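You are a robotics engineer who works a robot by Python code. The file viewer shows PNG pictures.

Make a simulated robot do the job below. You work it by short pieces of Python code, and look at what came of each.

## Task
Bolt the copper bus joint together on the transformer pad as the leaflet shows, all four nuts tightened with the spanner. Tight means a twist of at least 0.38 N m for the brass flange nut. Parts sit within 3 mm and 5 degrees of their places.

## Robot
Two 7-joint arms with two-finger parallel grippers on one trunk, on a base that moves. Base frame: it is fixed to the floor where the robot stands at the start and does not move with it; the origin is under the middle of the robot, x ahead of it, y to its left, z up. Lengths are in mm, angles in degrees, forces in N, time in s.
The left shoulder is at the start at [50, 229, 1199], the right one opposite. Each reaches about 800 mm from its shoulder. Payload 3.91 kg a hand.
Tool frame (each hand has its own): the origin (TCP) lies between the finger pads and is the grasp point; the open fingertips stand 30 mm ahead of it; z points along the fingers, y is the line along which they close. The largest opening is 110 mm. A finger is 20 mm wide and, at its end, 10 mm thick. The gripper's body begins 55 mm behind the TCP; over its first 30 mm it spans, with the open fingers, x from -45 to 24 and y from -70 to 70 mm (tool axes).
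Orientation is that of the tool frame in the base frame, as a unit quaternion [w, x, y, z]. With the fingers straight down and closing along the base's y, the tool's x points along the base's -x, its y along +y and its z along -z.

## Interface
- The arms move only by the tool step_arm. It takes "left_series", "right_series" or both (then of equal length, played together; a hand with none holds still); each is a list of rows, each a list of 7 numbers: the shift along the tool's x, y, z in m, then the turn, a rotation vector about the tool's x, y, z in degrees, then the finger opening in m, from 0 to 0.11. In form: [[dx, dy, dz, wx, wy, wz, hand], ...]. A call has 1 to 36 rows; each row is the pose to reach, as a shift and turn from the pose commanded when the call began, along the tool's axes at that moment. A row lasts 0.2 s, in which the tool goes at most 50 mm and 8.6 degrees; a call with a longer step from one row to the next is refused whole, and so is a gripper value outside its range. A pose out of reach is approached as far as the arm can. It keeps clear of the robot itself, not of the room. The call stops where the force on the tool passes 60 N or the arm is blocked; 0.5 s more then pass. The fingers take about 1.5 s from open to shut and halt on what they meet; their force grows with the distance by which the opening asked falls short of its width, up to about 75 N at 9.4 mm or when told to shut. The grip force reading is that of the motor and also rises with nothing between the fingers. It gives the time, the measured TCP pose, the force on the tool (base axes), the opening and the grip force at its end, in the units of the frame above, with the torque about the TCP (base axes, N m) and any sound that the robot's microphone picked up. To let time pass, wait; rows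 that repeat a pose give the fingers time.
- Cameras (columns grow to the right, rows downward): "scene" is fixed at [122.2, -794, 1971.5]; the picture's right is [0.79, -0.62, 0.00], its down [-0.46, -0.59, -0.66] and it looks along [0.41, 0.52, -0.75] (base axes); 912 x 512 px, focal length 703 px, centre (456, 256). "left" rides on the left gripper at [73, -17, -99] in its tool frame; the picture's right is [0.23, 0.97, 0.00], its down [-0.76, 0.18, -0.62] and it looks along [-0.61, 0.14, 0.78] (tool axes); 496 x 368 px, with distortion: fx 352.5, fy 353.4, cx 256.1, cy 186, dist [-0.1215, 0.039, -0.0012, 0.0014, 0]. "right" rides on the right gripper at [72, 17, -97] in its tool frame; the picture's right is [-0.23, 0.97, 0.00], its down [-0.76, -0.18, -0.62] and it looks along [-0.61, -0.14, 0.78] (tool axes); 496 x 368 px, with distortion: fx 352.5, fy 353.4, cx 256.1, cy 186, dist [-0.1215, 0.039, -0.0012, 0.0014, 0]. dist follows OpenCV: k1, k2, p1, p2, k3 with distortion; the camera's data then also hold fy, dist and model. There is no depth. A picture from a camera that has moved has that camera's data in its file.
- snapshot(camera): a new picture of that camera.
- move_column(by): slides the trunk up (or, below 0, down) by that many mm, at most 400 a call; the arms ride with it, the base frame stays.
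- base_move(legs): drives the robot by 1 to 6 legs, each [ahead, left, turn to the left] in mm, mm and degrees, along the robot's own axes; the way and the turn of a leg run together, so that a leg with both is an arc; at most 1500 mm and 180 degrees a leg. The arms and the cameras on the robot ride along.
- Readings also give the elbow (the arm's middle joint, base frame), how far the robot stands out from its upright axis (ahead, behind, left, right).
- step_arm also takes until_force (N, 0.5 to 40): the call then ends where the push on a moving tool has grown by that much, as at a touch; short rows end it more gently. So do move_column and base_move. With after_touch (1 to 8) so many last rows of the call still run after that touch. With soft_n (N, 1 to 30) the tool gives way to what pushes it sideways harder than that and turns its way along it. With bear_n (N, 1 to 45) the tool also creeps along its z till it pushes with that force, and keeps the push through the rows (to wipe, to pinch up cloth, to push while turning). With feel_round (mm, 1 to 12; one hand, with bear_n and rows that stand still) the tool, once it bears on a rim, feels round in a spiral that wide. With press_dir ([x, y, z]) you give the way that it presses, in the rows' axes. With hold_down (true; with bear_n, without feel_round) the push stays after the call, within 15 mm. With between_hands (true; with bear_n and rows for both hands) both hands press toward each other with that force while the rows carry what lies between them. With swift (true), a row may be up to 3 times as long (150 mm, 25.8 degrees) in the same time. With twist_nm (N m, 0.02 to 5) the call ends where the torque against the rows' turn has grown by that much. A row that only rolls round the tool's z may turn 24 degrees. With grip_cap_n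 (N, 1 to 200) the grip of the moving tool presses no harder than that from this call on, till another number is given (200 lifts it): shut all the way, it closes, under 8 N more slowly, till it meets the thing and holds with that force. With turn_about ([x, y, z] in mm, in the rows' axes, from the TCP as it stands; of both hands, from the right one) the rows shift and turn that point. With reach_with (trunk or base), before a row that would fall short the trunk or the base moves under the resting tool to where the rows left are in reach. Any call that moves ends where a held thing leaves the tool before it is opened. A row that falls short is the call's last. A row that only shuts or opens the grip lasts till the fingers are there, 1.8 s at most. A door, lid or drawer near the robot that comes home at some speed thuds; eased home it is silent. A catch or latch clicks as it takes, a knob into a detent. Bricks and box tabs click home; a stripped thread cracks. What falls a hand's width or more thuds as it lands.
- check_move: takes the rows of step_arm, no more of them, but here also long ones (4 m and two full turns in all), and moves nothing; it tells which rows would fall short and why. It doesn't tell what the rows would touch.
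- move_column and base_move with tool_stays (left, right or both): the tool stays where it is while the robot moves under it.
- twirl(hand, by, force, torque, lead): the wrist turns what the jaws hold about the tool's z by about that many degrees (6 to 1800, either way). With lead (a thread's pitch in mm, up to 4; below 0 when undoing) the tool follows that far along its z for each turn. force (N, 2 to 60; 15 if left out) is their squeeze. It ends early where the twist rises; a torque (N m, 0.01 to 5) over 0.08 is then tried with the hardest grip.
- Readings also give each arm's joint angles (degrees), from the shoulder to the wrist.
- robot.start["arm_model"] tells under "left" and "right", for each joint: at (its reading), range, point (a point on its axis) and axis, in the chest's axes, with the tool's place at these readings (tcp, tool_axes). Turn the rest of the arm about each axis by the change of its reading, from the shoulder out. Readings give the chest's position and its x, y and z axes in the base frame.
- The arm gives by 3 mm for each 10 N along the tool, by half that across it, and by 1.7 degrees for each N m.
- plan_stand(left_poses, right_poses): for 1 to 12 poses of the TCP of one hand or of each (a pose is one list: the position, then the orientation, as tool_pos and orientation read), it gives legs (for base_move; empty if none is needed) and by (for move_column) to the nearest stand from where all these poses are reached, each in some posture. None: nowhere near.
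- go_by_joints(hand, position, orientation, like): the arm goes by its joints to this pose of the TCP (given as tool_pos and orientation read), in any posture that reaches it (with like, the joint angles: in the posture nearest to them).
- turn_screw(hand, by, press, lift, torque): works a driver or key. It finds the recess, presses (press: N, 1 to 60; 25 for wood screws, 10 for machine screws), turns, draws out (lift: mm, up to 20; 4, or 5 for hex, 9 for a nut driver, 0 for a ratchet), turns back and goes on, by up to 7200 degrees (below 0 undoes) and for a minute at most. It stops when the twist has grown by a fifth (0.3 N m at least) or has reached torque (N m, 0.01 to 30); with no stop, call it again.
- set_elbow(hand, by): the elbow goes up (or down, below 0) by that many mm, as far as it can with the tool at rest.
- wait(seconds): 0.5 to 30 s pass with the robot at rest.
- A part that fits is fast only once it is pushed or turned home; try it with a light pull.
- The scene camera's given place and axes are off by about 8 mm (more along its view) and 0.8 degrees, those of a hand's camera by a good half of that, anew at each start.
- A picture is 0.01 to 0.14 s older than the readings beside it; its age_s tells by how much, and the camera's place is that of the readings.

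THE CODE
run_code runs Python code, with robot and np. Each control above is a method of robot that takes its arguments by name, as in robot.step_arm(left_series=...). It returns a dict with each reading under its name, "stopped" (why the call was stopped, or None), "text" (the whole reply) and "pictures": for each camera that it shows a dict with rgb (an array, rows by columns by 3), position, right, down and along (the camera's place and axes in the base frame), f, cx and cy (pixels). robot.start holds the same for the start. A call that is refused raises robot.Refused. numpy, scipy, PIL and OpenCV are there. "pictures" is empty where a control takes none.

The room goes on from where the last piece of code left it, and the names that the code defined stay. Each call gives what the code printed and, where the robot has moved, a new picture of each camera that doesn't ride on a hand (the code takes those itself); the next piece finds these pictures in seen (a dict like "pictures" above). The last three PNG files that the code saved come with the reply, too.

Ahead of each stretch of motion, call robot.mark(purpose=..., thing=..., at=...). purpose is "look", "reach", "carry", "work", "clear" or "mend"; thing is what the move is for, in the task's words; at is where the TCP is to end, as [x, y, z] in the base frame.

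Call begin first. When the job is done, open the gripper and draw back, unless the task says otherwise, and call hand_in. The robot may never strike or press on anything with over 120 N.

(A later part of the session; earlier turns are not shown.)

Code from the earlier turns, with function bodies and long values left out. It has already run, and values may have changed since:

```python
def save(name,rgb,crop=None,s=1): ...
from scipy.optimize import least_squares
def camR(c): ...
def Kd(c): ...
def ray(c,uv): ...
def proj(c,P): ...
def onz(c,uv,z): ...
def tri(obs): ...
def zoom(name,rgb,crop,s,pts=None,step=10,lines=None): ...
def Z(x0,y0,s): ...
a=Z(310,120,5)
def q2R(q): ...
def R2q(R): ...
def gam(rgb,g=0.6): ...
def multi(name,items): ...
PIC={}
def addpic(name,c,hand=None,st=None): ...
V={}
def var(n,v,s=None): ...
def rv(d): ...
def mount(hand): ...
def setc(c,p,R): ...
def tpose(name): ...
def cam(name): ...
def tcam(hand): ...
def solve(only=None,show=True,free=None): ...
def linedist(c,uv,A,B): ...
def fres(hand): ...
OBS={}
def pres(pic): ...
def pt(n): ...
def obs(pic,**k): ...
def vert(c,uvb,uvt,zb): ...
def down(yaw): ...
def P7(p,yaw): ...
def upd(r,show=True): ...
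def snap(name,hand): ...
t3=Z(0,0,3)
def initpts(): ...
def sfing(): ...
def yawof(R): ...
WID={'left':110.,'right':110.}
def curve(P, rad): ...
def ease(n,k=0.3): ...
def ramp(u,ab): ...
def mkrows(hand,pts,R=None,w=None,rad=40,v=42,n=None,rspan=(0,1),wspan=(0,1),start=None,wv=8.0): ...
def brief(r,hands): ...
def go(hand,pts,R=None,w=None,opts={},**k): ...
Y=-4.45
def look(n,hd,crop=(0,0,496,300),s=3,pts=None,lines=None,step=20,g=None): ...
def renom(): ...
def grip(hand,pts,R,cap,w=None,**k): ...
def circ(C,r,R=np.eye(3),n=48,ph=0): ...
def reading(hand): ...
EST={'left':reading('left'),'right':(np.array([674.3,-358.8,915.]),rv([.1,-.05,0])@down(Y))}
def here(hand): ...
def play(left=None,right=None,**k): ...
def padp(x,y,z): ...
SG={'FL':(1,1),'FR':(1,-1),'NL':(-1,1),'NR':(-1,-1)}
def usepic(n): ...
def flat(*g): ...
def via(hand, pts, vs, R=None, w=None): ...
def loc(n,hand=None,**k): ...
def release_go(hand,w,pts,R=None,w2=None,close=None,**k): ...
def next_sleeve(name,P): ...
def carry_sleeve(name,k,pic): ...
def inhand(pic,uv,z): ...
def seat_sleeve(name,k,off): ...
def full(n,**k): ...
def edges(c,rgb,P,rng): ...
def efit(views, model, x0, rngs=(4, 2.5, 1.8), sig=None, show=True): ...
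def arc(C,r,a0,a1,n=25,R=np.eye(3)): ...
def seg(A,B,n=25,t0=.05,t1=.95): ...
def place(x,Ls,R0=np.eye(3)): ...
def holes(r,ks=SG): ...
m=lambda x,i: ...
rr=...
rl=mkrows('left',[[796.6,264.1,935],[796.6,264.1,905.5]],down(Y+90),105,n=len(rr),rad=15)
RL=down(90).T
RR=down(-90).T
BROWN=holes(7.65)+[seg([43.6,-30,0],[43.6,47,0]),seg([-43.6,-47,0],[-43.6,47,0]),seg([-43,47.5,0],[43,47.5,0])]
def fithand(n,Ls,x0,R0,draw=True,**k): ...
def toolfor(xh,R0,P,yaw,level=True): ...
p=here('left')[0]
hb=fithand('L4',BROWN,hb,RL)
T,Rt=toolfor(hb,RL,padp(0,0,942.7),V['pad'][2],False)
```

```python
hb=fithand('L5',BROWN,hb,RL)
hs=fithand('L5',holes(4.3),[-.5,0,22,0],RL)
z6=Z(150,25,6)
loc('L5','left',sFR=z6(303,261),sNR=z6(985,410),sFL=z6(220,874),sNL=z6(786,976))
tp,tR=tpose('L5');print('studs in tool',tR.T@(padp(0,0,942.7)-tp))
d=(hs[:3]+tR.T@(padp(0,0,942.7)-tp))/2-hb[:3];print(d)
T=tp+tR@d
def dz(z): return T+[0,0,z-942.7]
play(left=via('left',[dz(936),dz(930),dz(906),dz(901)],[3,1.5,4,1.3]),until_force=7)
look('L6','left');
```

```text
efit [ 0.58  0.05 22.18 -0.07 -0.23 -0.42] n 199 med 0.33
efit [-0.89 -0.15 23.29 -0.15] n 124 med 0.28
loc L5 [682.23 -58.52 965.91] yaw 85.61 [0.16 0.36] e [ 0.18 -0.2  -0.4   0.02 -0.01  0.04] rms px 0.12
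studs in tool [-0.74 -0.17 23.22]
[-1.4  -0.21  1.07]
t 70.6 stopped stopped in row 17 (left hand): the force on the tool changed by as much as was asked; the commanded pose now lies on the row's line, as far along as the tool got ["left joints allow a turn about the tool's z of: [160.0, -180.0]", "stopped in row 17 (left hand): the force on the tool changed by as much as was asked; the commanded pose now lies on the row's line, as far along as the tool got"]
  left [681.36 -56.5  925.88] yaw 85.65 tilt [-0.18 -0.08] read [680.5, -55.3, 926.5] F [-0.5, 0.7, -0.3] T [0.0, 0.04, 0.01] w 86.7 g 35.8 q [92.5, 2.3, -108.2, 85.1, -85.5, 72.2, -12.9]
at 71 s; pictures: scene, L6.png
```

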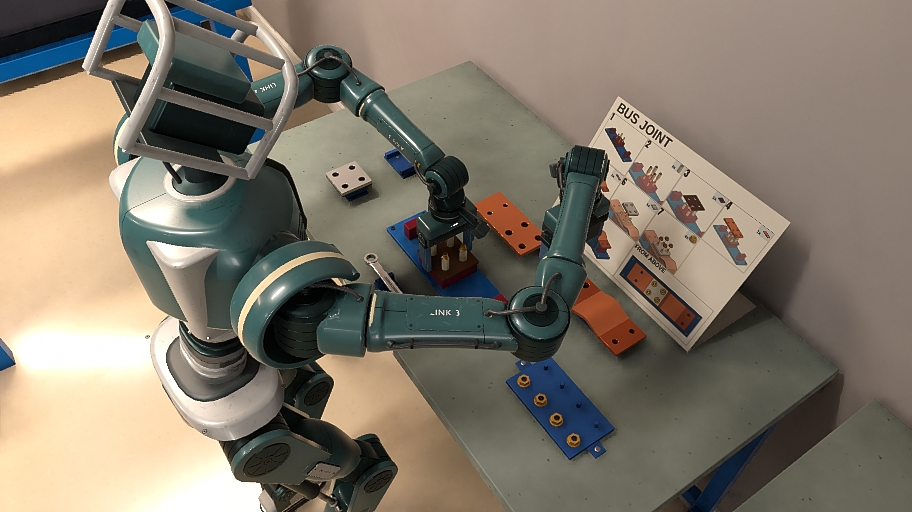

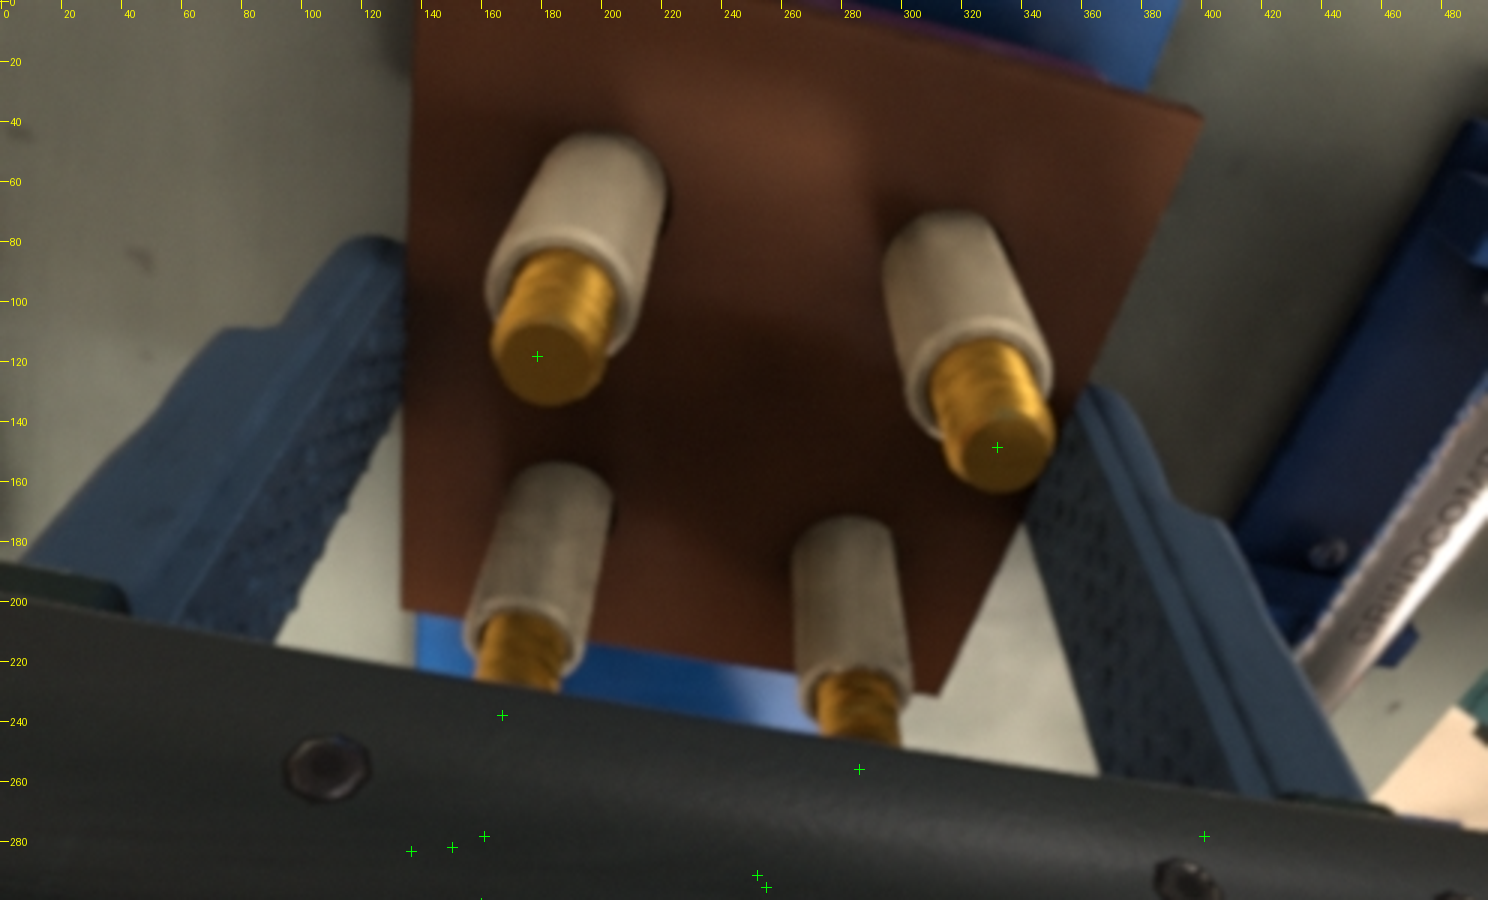

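```python
obs('R17',f4=t3(835,225),f3=t3(1013,188),f5=t3(917,630),f6=t3(1052,607),scr2=t3(405,250),scr1=t3(156,318),cFR=t3(462,272),cNR=t3(151,354),q1=t3(63,300),q4=t3(264,243),n3=t3(457,797))
solve(show=False)
for n in ('c_right','c_left','pad'):print(n,V[n])
loc('R17','right')
loc('L6','left',sFR=t3(548,363),sNR=t3(1000,454))
kc=np.mean([V['k%d'%i] for i in (1,2,3,4)],0);gc=(V['g1']+V['g3'])/2;print(kc,gc)
def rel(P,C): return rv([0,0,-Y])@(P-C)
print([rel(onz(cam('S'),a(*p),kc[2]),kc) for p in ((810,427),(950,357),(1197,602),(1055,679))])
kg=kc+rv([0,0,Y])@[0,49.5,0]
p=here('left')[0];WID['left']=100
rl=[[0.,0,0,0,0,0,.100]]+mkrows('left',[[p[0],p[1],1005],[gc[0],gc[1],1005],[gc[0],gc[1],955]],down(Y+90),96,rad=[35,45])
rr=[[0.,0,0,0,0,0,.100]]+mkrows('right',[[kg[0],kg[1],1015],[kg[0],kg[1],950]],down(Y-90),96,n=len(rl)-1,rad=60)
print(len(rr),robot.check_move(left_series=rl,right_series=rr)['text'])
robot.mark(purpose='reach',thing='flat copper bar',at=[kg[0],kg[1],950])
play(rl,rr)
look('L7','left');look('R18','right')
```

```text
c_right [ -0.74  -4.8  -13.86  -0.28  -0.38  -0.21]
c_left [ 4.61  1.01  1.23 -0.18 -0.24  0.2 ]
pad [682.29 -57.55  -4.34 943.04 898.56]
loc R17 [ 806.14 -259.52 1026.11] yaw -94.40 [-0.1   0.05] e [ 0.85  0.    0.35 -0.04 -0.08  0.03] rms px 0.16
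loc L6 [682.25 -57.91 926.57] yaw 85.70 [-0.16 -0.05] e [ 0.46 -0.8   1.   -0.01 -0.02  0.07] rms px 0.21
[ 849.38 -100.28  888.74] [657.36 274.66 890.64]
[array([-39.53, 131.59,  -0.  ]), array([ 37.19, 133.47,  -0.  ]), array([ 36.37, -41.93,  -0.  ]), array([-38.71, -43.18,  -0.  ])]
15 every row is in reach
  innov [-1.15  0.1   0.29] [ 0.18 -0.32  0.09]
  innov [-2.52 -1.51  0.49] [-0.    0.44  0.05]
t 74.3 stopped None ["left joints allow a turn about the tool's z of: [130.0, -210.0]", "right joints allow a turn about the tool's z of: [220.0, -130.0]"]
  left [657.07 274.69 955.07] yaw 85.57 tilt [0.08 0.04] read [655.9, 276.8, 955.6] F [-0.2, -0.4, 0.3] T [-0.01, 0.01, 0.02] w 96.9 g 0.0 q [100.6, 62.7, -113.2, 117.0, -92.2, 75.6, -40.8]
  right [852.59 -51.31 950.12] yaw -94.44 tilt [-0.11 -0.  ] read [850.4, -52.9, 951.7] F [-0.1, 0.1, -0.9] T [-0.03, -0.01, -0.02] w 96.5 g 0.2 q [80.6, 6.0, -82.3, 48.8, -101.1, 89.1, -43.2]
at 74 s; pictures: scene, L7.png, R18.png
```

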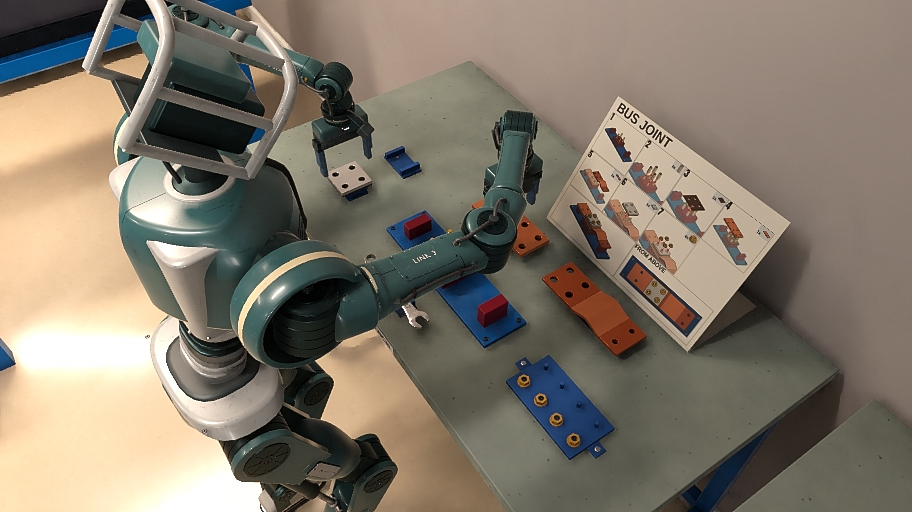

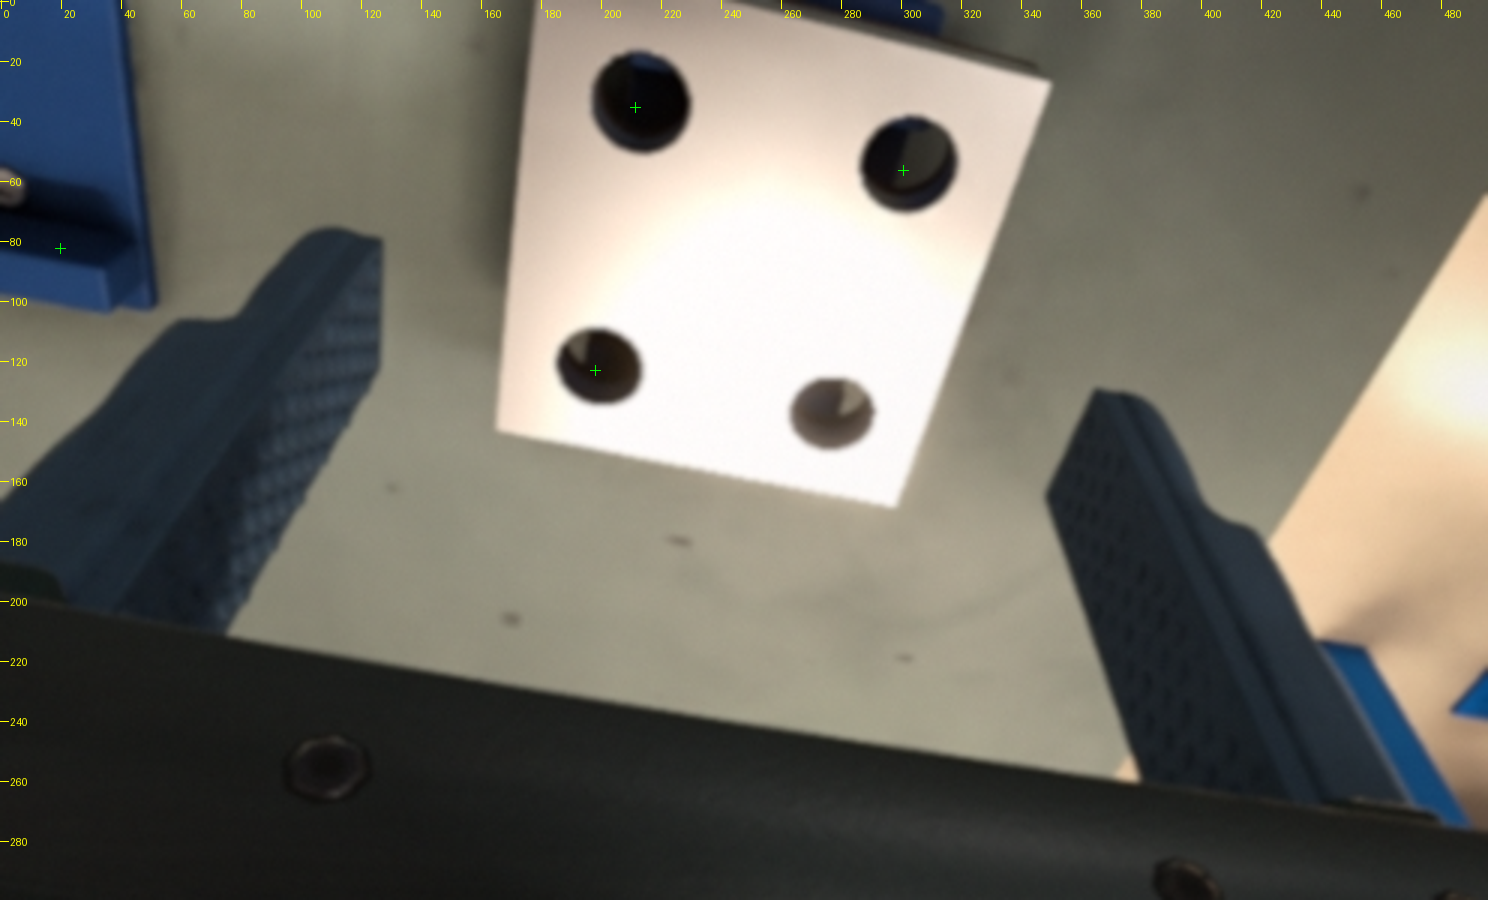

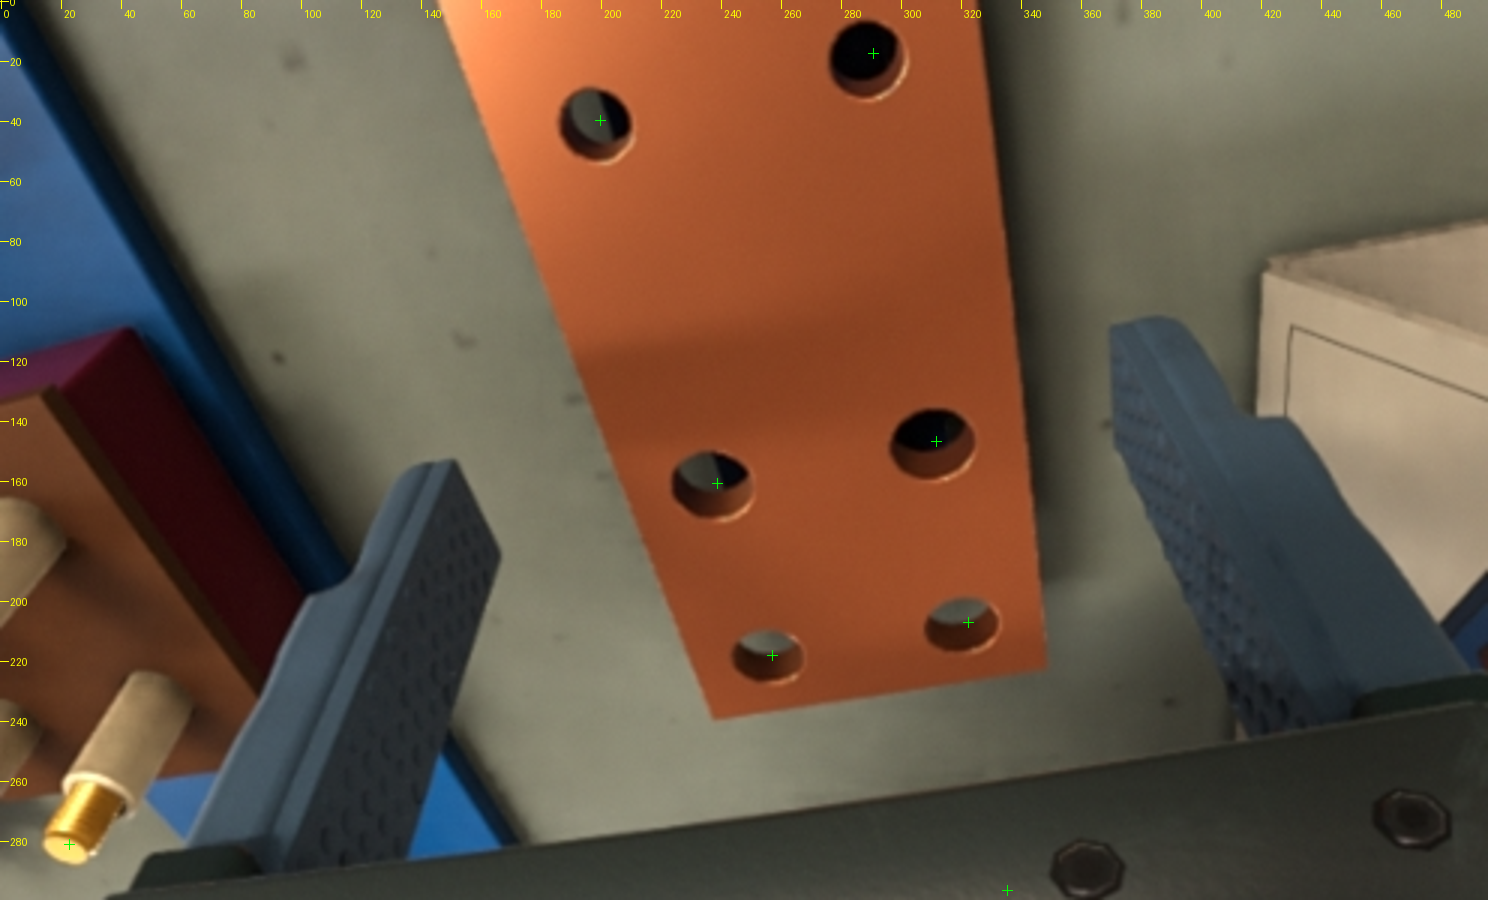

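```python
obs('L7',g2=t3(641,102),g1=t3(909,165),g3=t3(599,366))
obs('R18',k5=t3(596,126),k6=t3(868,61),k4=t3(713,486),k3=t3(933,444),k1=t3(768,656),k2=t3(962,625),sFR=t3(67,847))
solve(show=False)
loc('R18','right');loc('L7','left')
kc=np.mean([V['k%d'%i] for i in (1,2,3,4)],0);print(kc,V['pad'],V['fing'])
m=lambda x,i:place([x[0],x[1],kc[2],x[2]],holes(x[3])+[seg([x[4],-42,0],[x[4],95,0]),seg([-x[4],-42,0],[-x[4],95,0]),seg([-37,-x[5],0],[37,-x[5],0]),circ([21,x[6],0],x[7]),circ([-21,x[6],0],x[7])])
xk=efit([(cam('R18'),PIC['R18']['rgb'])],m,[kc[0],kc[1],Y,7.7,38,42,92,5.5])
kg=np.array([xk[0],xk[1],kc[2]])+rv([0,0,xk[2]])@[0,47,21.2]
robot.mark(purpose='reach',thing='flat copper bar',at=list(kg))
grip('right',[kg+[0,0,20],kg],down(xk[2]-90),200,v=15,rad=10)
look('R19','right')
BAR=holes(xk[3])+[seg([xk[4],-41,0],[xk[4],-10,0]),seg([-xk[4],-41,0],[-xk[4],25,0]),seg([xk[4],62,0],[xk[4],90,0]),seg([-xk[4],62,0],[-xk[4],100,0]),seg([-37,-xk[5],0],[30,-xk[5],0]),circ([-21,xk[6],0],xk[7]),circ([21,xk[6],0],xk[7])]
hk=fithand('R19',BAR,[-47,0,21.2,0,0,0],RR,rngs=(5,3,2))
```

```text
loc R18 [851.54 -51.79 950.03] yaw -94.33 [-0.38 -0.04] e [ 0.7   0.43  0.15 -0.03 -0.05  0.04] rms px 0.11
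loc L7 [656.64 274.43 955.32] yaw 85.62 [0.36 0.17] e [ 0.29  0.68  0.19  0.02 -0.01  0.02] rms px 0.06
[ 849.16 -100.25  888.67] [682.08 -57.57  -4.35 943.16 898.71] [ 9.56 55.28 29.71]
efit [ 849.04 -100.29   -4.29    7.63   37.91   39.97   91.88    5.48] n 297 med 0.11
  innov [-0.28  2.15 -0.99] [ 0.17 -0.15  0.02]
t 76.8 stopped None ["right joints allow a turn about the tool's z of: [220.0, -120.0]"]
  right [852.49 -52.89 909.62] yaw -94.29 tilt [0.04 0.04] read [852.8, -52.0, 908.7] F [-3.1, 0.9, 0.3] T [-0.17, -0.15, -0.01] w 75.5 g 74.3 q [77.1, 4.7, -83.8, 45.6, -102.7, 84.4, -44.7]
efit [-49.13  -0.34  20.69  -0.02  -0.11   0.07] n 287 med 0.19
at 77 s; pictures: scene, R19.png
```

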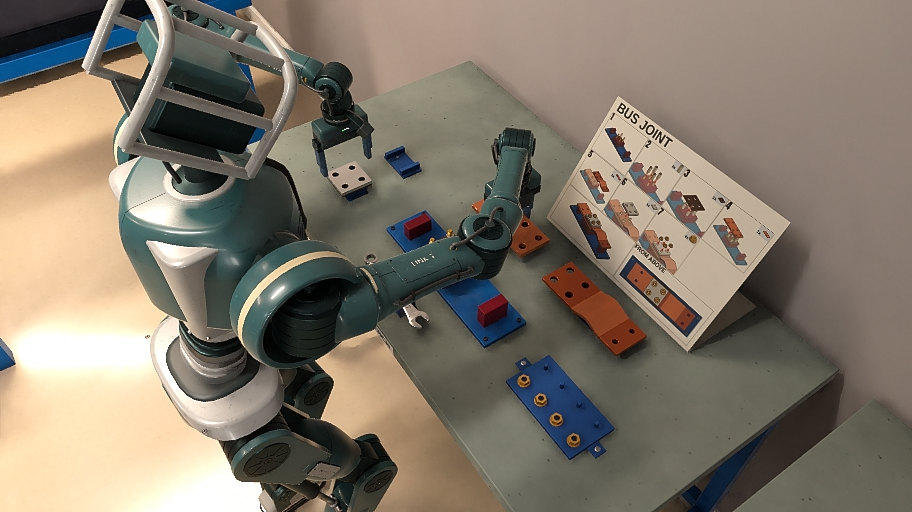

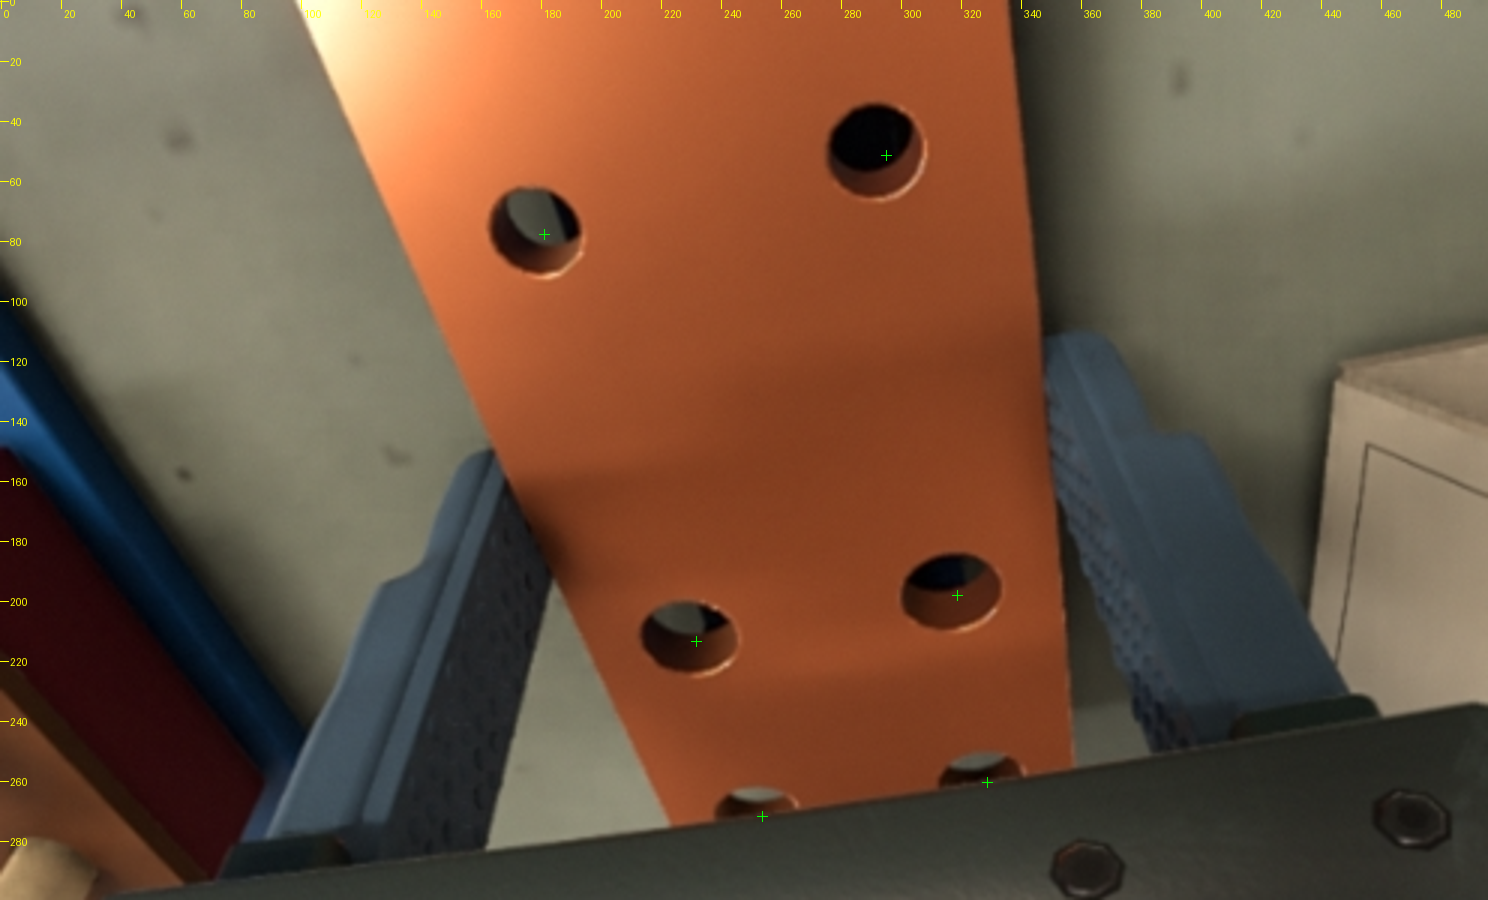

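```python
BAR=holes(xk[3],['FL','NL'])+[seg([xk[4],-18,0],[xk[4],25,0]),seg([-xk[4],-18,0],[-xk[4],30,0]),seg([xk[4],62,0],[xk[4],100,0]),seg([-xk[4],62,0],[-xk[4],110,0]),circ([-21,xk[6],0],xk[7]),circ([21,xk[6],0],xk[7])]+[arc([s*21,-23,0],xk[3],25,155,12) for s in (1,-1)]
hk=fithand('R19',BAR,hk,RR)
T,Rt=toolfor(hk,RR,padp(0,0,965),V['pad'][2],False);print(T,yawof(Rt))
p=here('right')[0]+[0,1.5,-.2];EST['right']=(p,EST['right'][1])
robot.mark(purpose='carry',thing='flat copper bar',at=list(T))
go('right',[[p[0],p[1],997],[T[0],T[1],997],T],Rt,rad=[50,12],v=30)
look('R20','right')
hk=fithand('R20',BAR,hk,RR)
full('R20',lines=[proj(tcam('right'),l) for l in place(hk,BAR,RR)])
```

```text
efit [-49.12  -0.22  20.62   0.06  -0.14  -0.03] n 284 med 0.16
[686.08  -8.62 985.62] -94.41253957718493
  innov [-0.32 -2.15 -0.06] [ 0.05 -0.17  0.06]
t 79.5 stopped None ["right joints allow a turn about the tool's z of: [180.0, -160.0]"]
  right [686.    -9.16 985.6 ] yaw -94.40 tilt [0.04 0.01] read [686.3, -11.0, 985.3] F [-0.5, -0.2, -11.0] T [-0.02, 0.01, 0.0] w 75.5 g 74.7 q [79.9, 17.3, -82.2, 97.2, -99.2, 95.7, -6.7]
efit [-49.12  -0.32  20.78  -0.01  -0.09   0.02] n 284 med 0.20
at 79 s; pictures: scene, R20.png
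```

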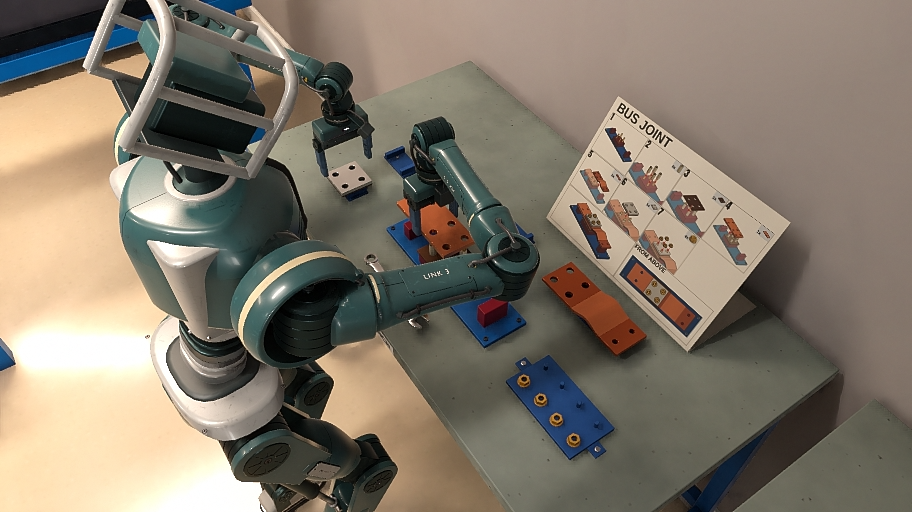

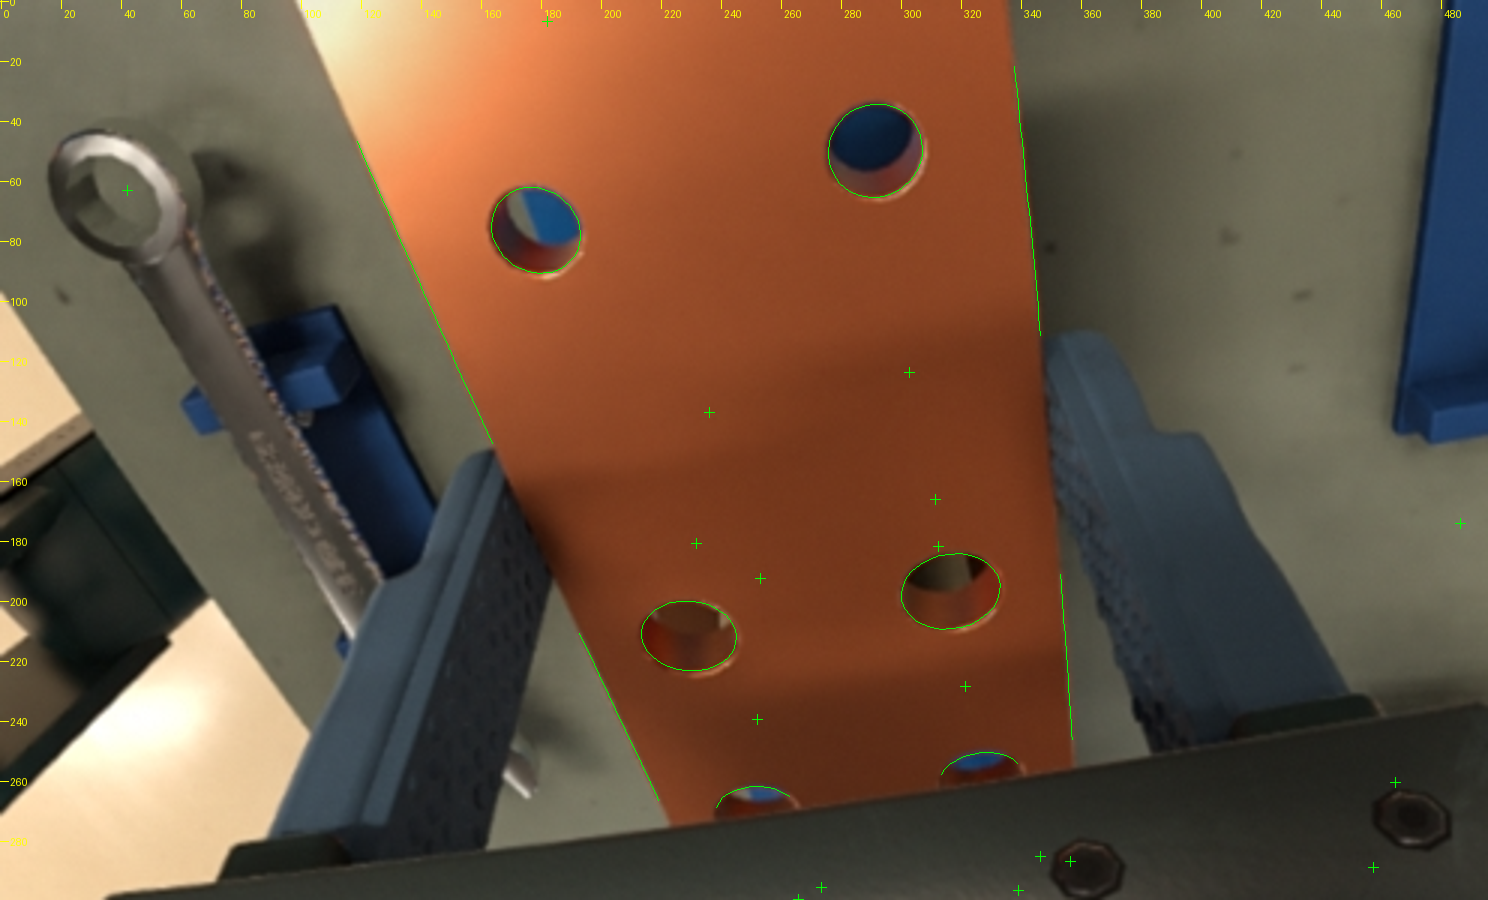

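```python
EST['right']=(np.array([685.9,-9.9,985.6]),EST['right'][1])
T,Rt=toolfor(hk,RR,padp(0,0,944),V['pad'][2],False)
play(right=via('right',[T+[0,0,12],T+[0,0,6],T],[4,2,3],Rt),until_force=6)
look('R21','right',(195,170,355,280),8,step=10,pts=[pt('s'+k) for k in SG])
Sx=robot.snapshot(camera='scene')['pictures']['scene']['rgb']
zoom('s.png',Sx,(385,195,485,285),10)
```

```text
innov [ 0.27 -1.2  -0.82] [ 0.12 -0.09 -0.02]
t 81.8 stopped None ["right joints allow a turn about the tool's z of: [180.0, -160.0]"]
  right [686.18  -8.92 964.57] yaw -94.35 tilt [0.02 0.03] read [686.7, -9.8, 963.3] F [-0.2, -0.8, -11.6] T [-0.03, -0.01, 0.02] w 75.5 g 74.4 q [78.1, 17.0, -83.8, 96.4, -101.2, 93.7, -7.1]
at 82 s; pictures: scene, R21.png, s.png
```

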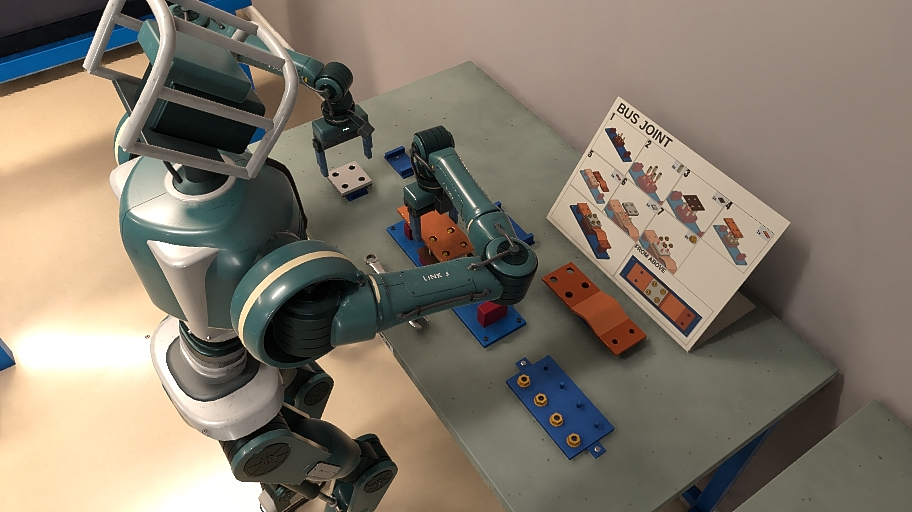

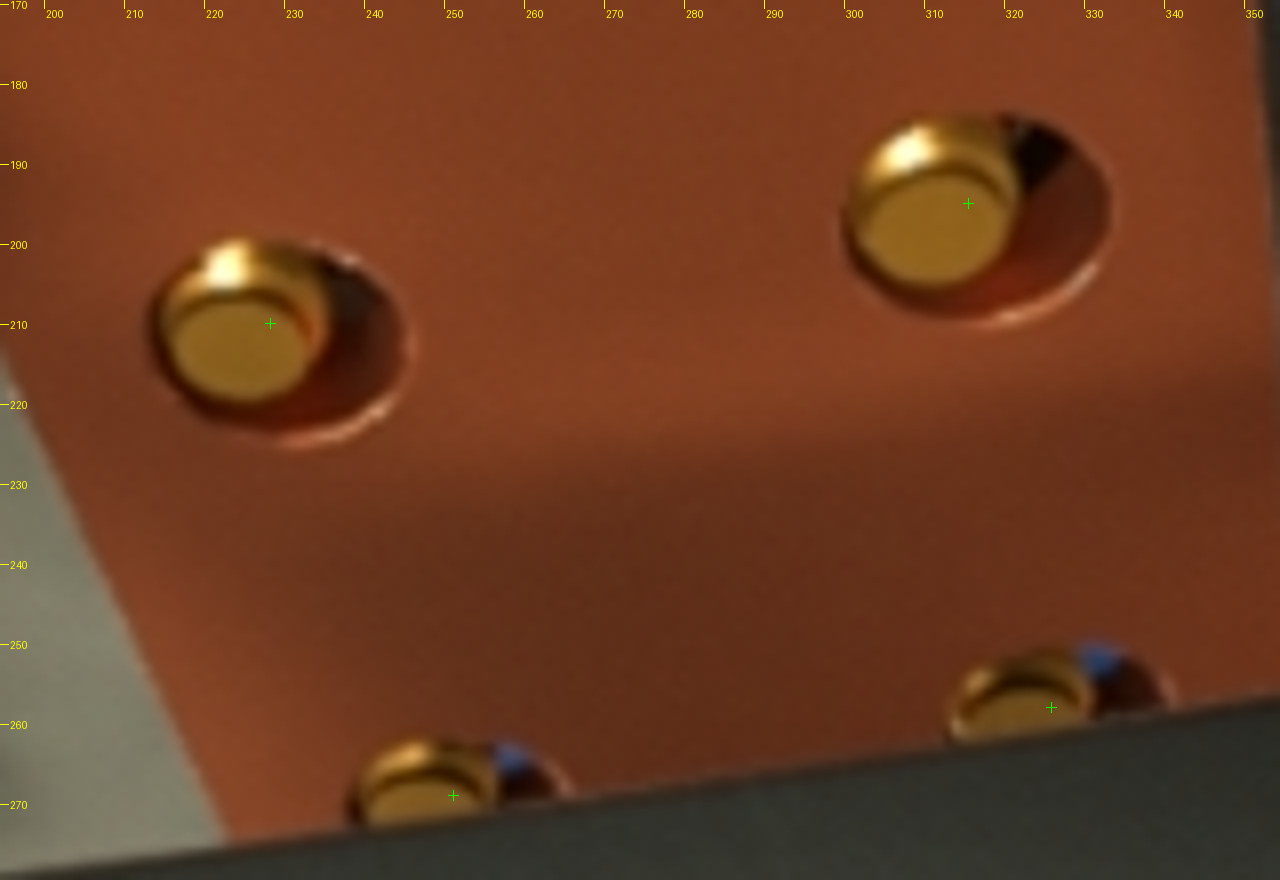

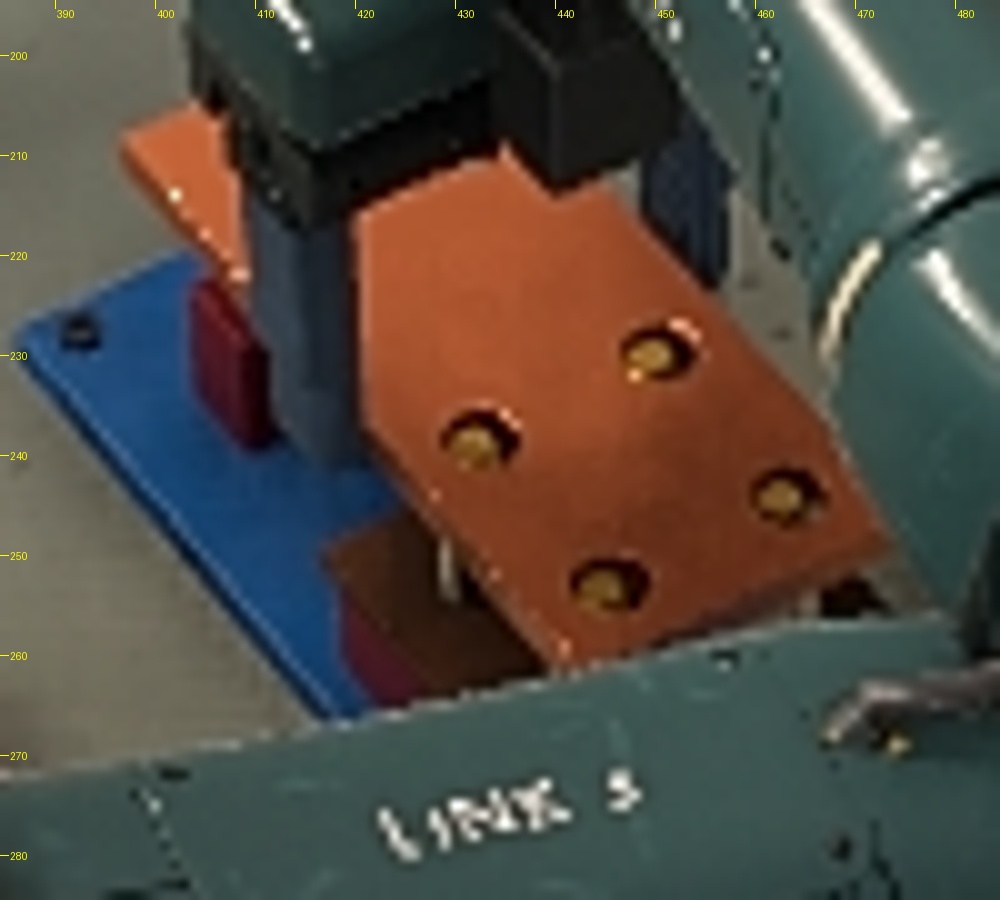

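```python
z8=Z(195,170,8);z10=Z(385,195,10)
def reloff(n,xh,R0,hand_obs,scene_holes=None):
    hd=PIC[n]['hand'];tc=tcam(hd);tp,tR=here(hd);cS=cam('S')
    H={k:place(xh,[np.array([[21.*s[0],23*s[1],0]])],R0)[0][0] for k,s in SG.items()}
    def f(x):
        o=[]
        for k in SG:
            d=x[:3]+np.radians(x[3])*np.cross([0,0,1],pt('s'+k)-padp(0,0,V['pad'][3]))
            if k in hand_obs:o.append((proj(tc,H[k]+tR.T@d)[0]-hand_obs[k])/.4)
            if scene_holes and k in scene_holes:o.append((proj(cS,pt('s'+k)-d)[0]-proj(cS,pt('s'+k))[0]-(np.array(scene_holes[k])-OBS['S']['s'+k]))/.25)
        o.append([(x[2]-(V['pad'][3]-(tp+tR@xh[:3])[2]))/1.0,x[3]/.3])
        return np.concatenate(o)
    o=least_squares(f,np.zeros(4));print('stud-hole',o.x,'res',o.fun);return o.x
d=reloff('R21',hk,RR,dict(NL=z8(240,349),FL=z8(935,230),NR=z8(421,818),FR=z8(1021,730)),dict(FL=z10(660,352),NL=z10(481,436),FR=z10(791,493),NR=z10(611,584)))
T=here('right')[0]+d[:3]
def dz(z): return T+[0,0,z-V['pad'][3]]
play(right=via('right',[dz(943.2),dz(937),dz(917),dz(911.5)],[1.3,1.5,4,1.3]),until_force=8)
look('R22','right')
```

```text
stud-hole [-2.42  0.15  0.32 -0.11] res [ 0.12  0.59 -0.1  -0.05 -0.2   0.06  0.    0.74 -0.39 -0.04  1.02  0.4   0.88 -0.81 -0.13 -1.28  0.93 -0.35]
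  innov [ 0.65 -0.11  1.97] [0.07 0.02 0.02]
t 85.4 stopped None ["right joints allow a turn about the tool's z of: [190.0, -160.0]"]
  right [683.92  -8.8  933.73] yaw -94.34 tilt [0.02 0.05] read [684.3, -9.3, 934.8] F [-1.5, -0.6, -7.2] T [-0.08, -0.03, -0.02] w 75.5 g 75.0 q [75.4, 17.1, -85.9, 95.8, -103.9, 91.0, -7.4]
at 85 s; pictures: scene, R22.png
```

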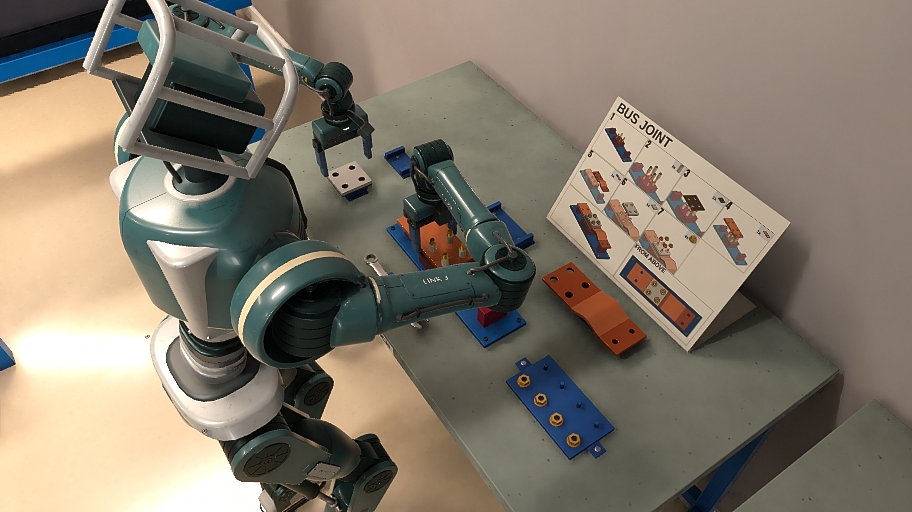

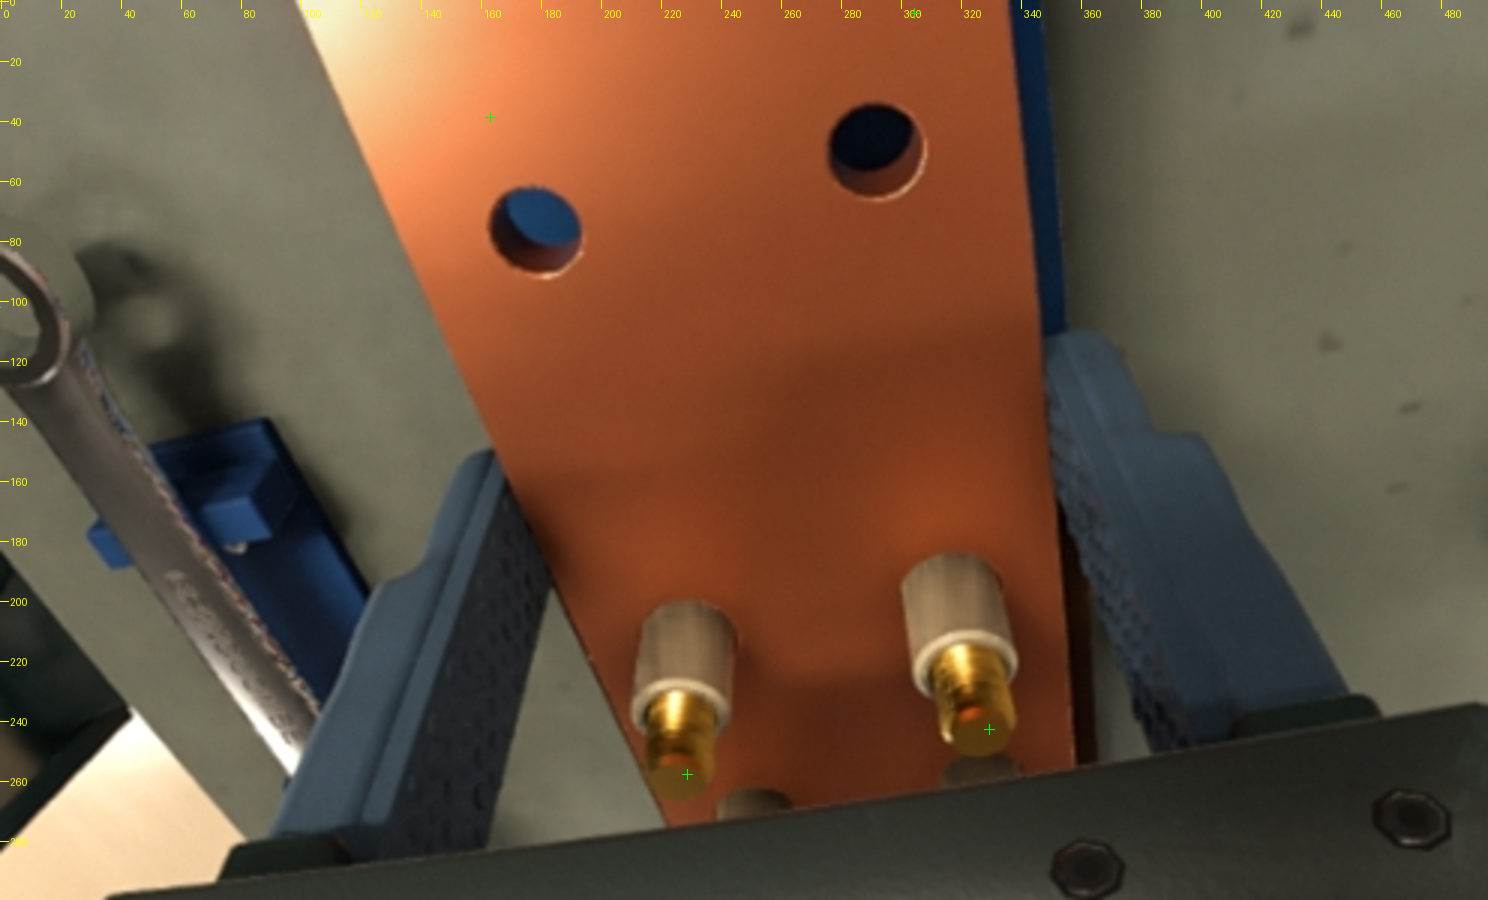

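```python
loc('R22',sNL=t3(677,779),sFL=t3(979,733))
fc=np.mean([V['f%d'%i] for i in (1,2,3,4)],0);print(fc,rel(V['f5'],fc),rel(V['f6'],fc))
c=cam('R17');print([rel(onz(c,t3(*u),fc[2]),fc) for u in ((792,341),(1091,281),(849,579),(1105,537),(876,688),(1110,651))])
def grid(C,yaw,x,ys,zs): 
    R=rv([0,0,yaw]);return [C+seg([x,ys[0],z],[x,ys[-1],z],20,0,1)@R.T for z in zs]+[C+seg([x,y,zs[0]],[x,y,zs[-1]],3,0,1)@R.T for y in ys]
G=grid(fc,-4.35,-38,[40,-50,-70,-90,-130,-176],[-10,0,10])
zoom('a.png',gam(PIC['R14']['rgb']),(0,240,190,305),8,lines=[proj(cam('R14'),l) for l in G])
zoom('b.png',gam(PIC['R2']['rgb']),(210,195,496,285),5,lines=[proj(cam('R2'),l) for l in G])
zoom('c.png',gam(PIC['R1']['rgb']),(120,115,320,205),8,lines=[proj(cam('R1'),l) for l in G])
```

```text
loc R22 [685.87  -8.72 935.  ] yaw -94.38 [0.02 0.07] e [ 1.42 -0.05 -0.42  0.   -0.02  0.  ] rms px 0.10
[ 837.98 -250.08  886.45] [ -20.69 -155.2     0.43] [  21.3  -155.09    0.43]
[array([-37.49, -50.38,   0.  ]), array([ 37.86, -50.21,   0.  ]), array([ -37.67, -130.62,    0.  ]), array([  38.16, -131.5 ,    0.  ]), array([ -37.41, -178.13,    0.  ]), array([  38.4, -178.5,    0. ])]
at 85 s; pictures: a.png, b.png, c.png
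```

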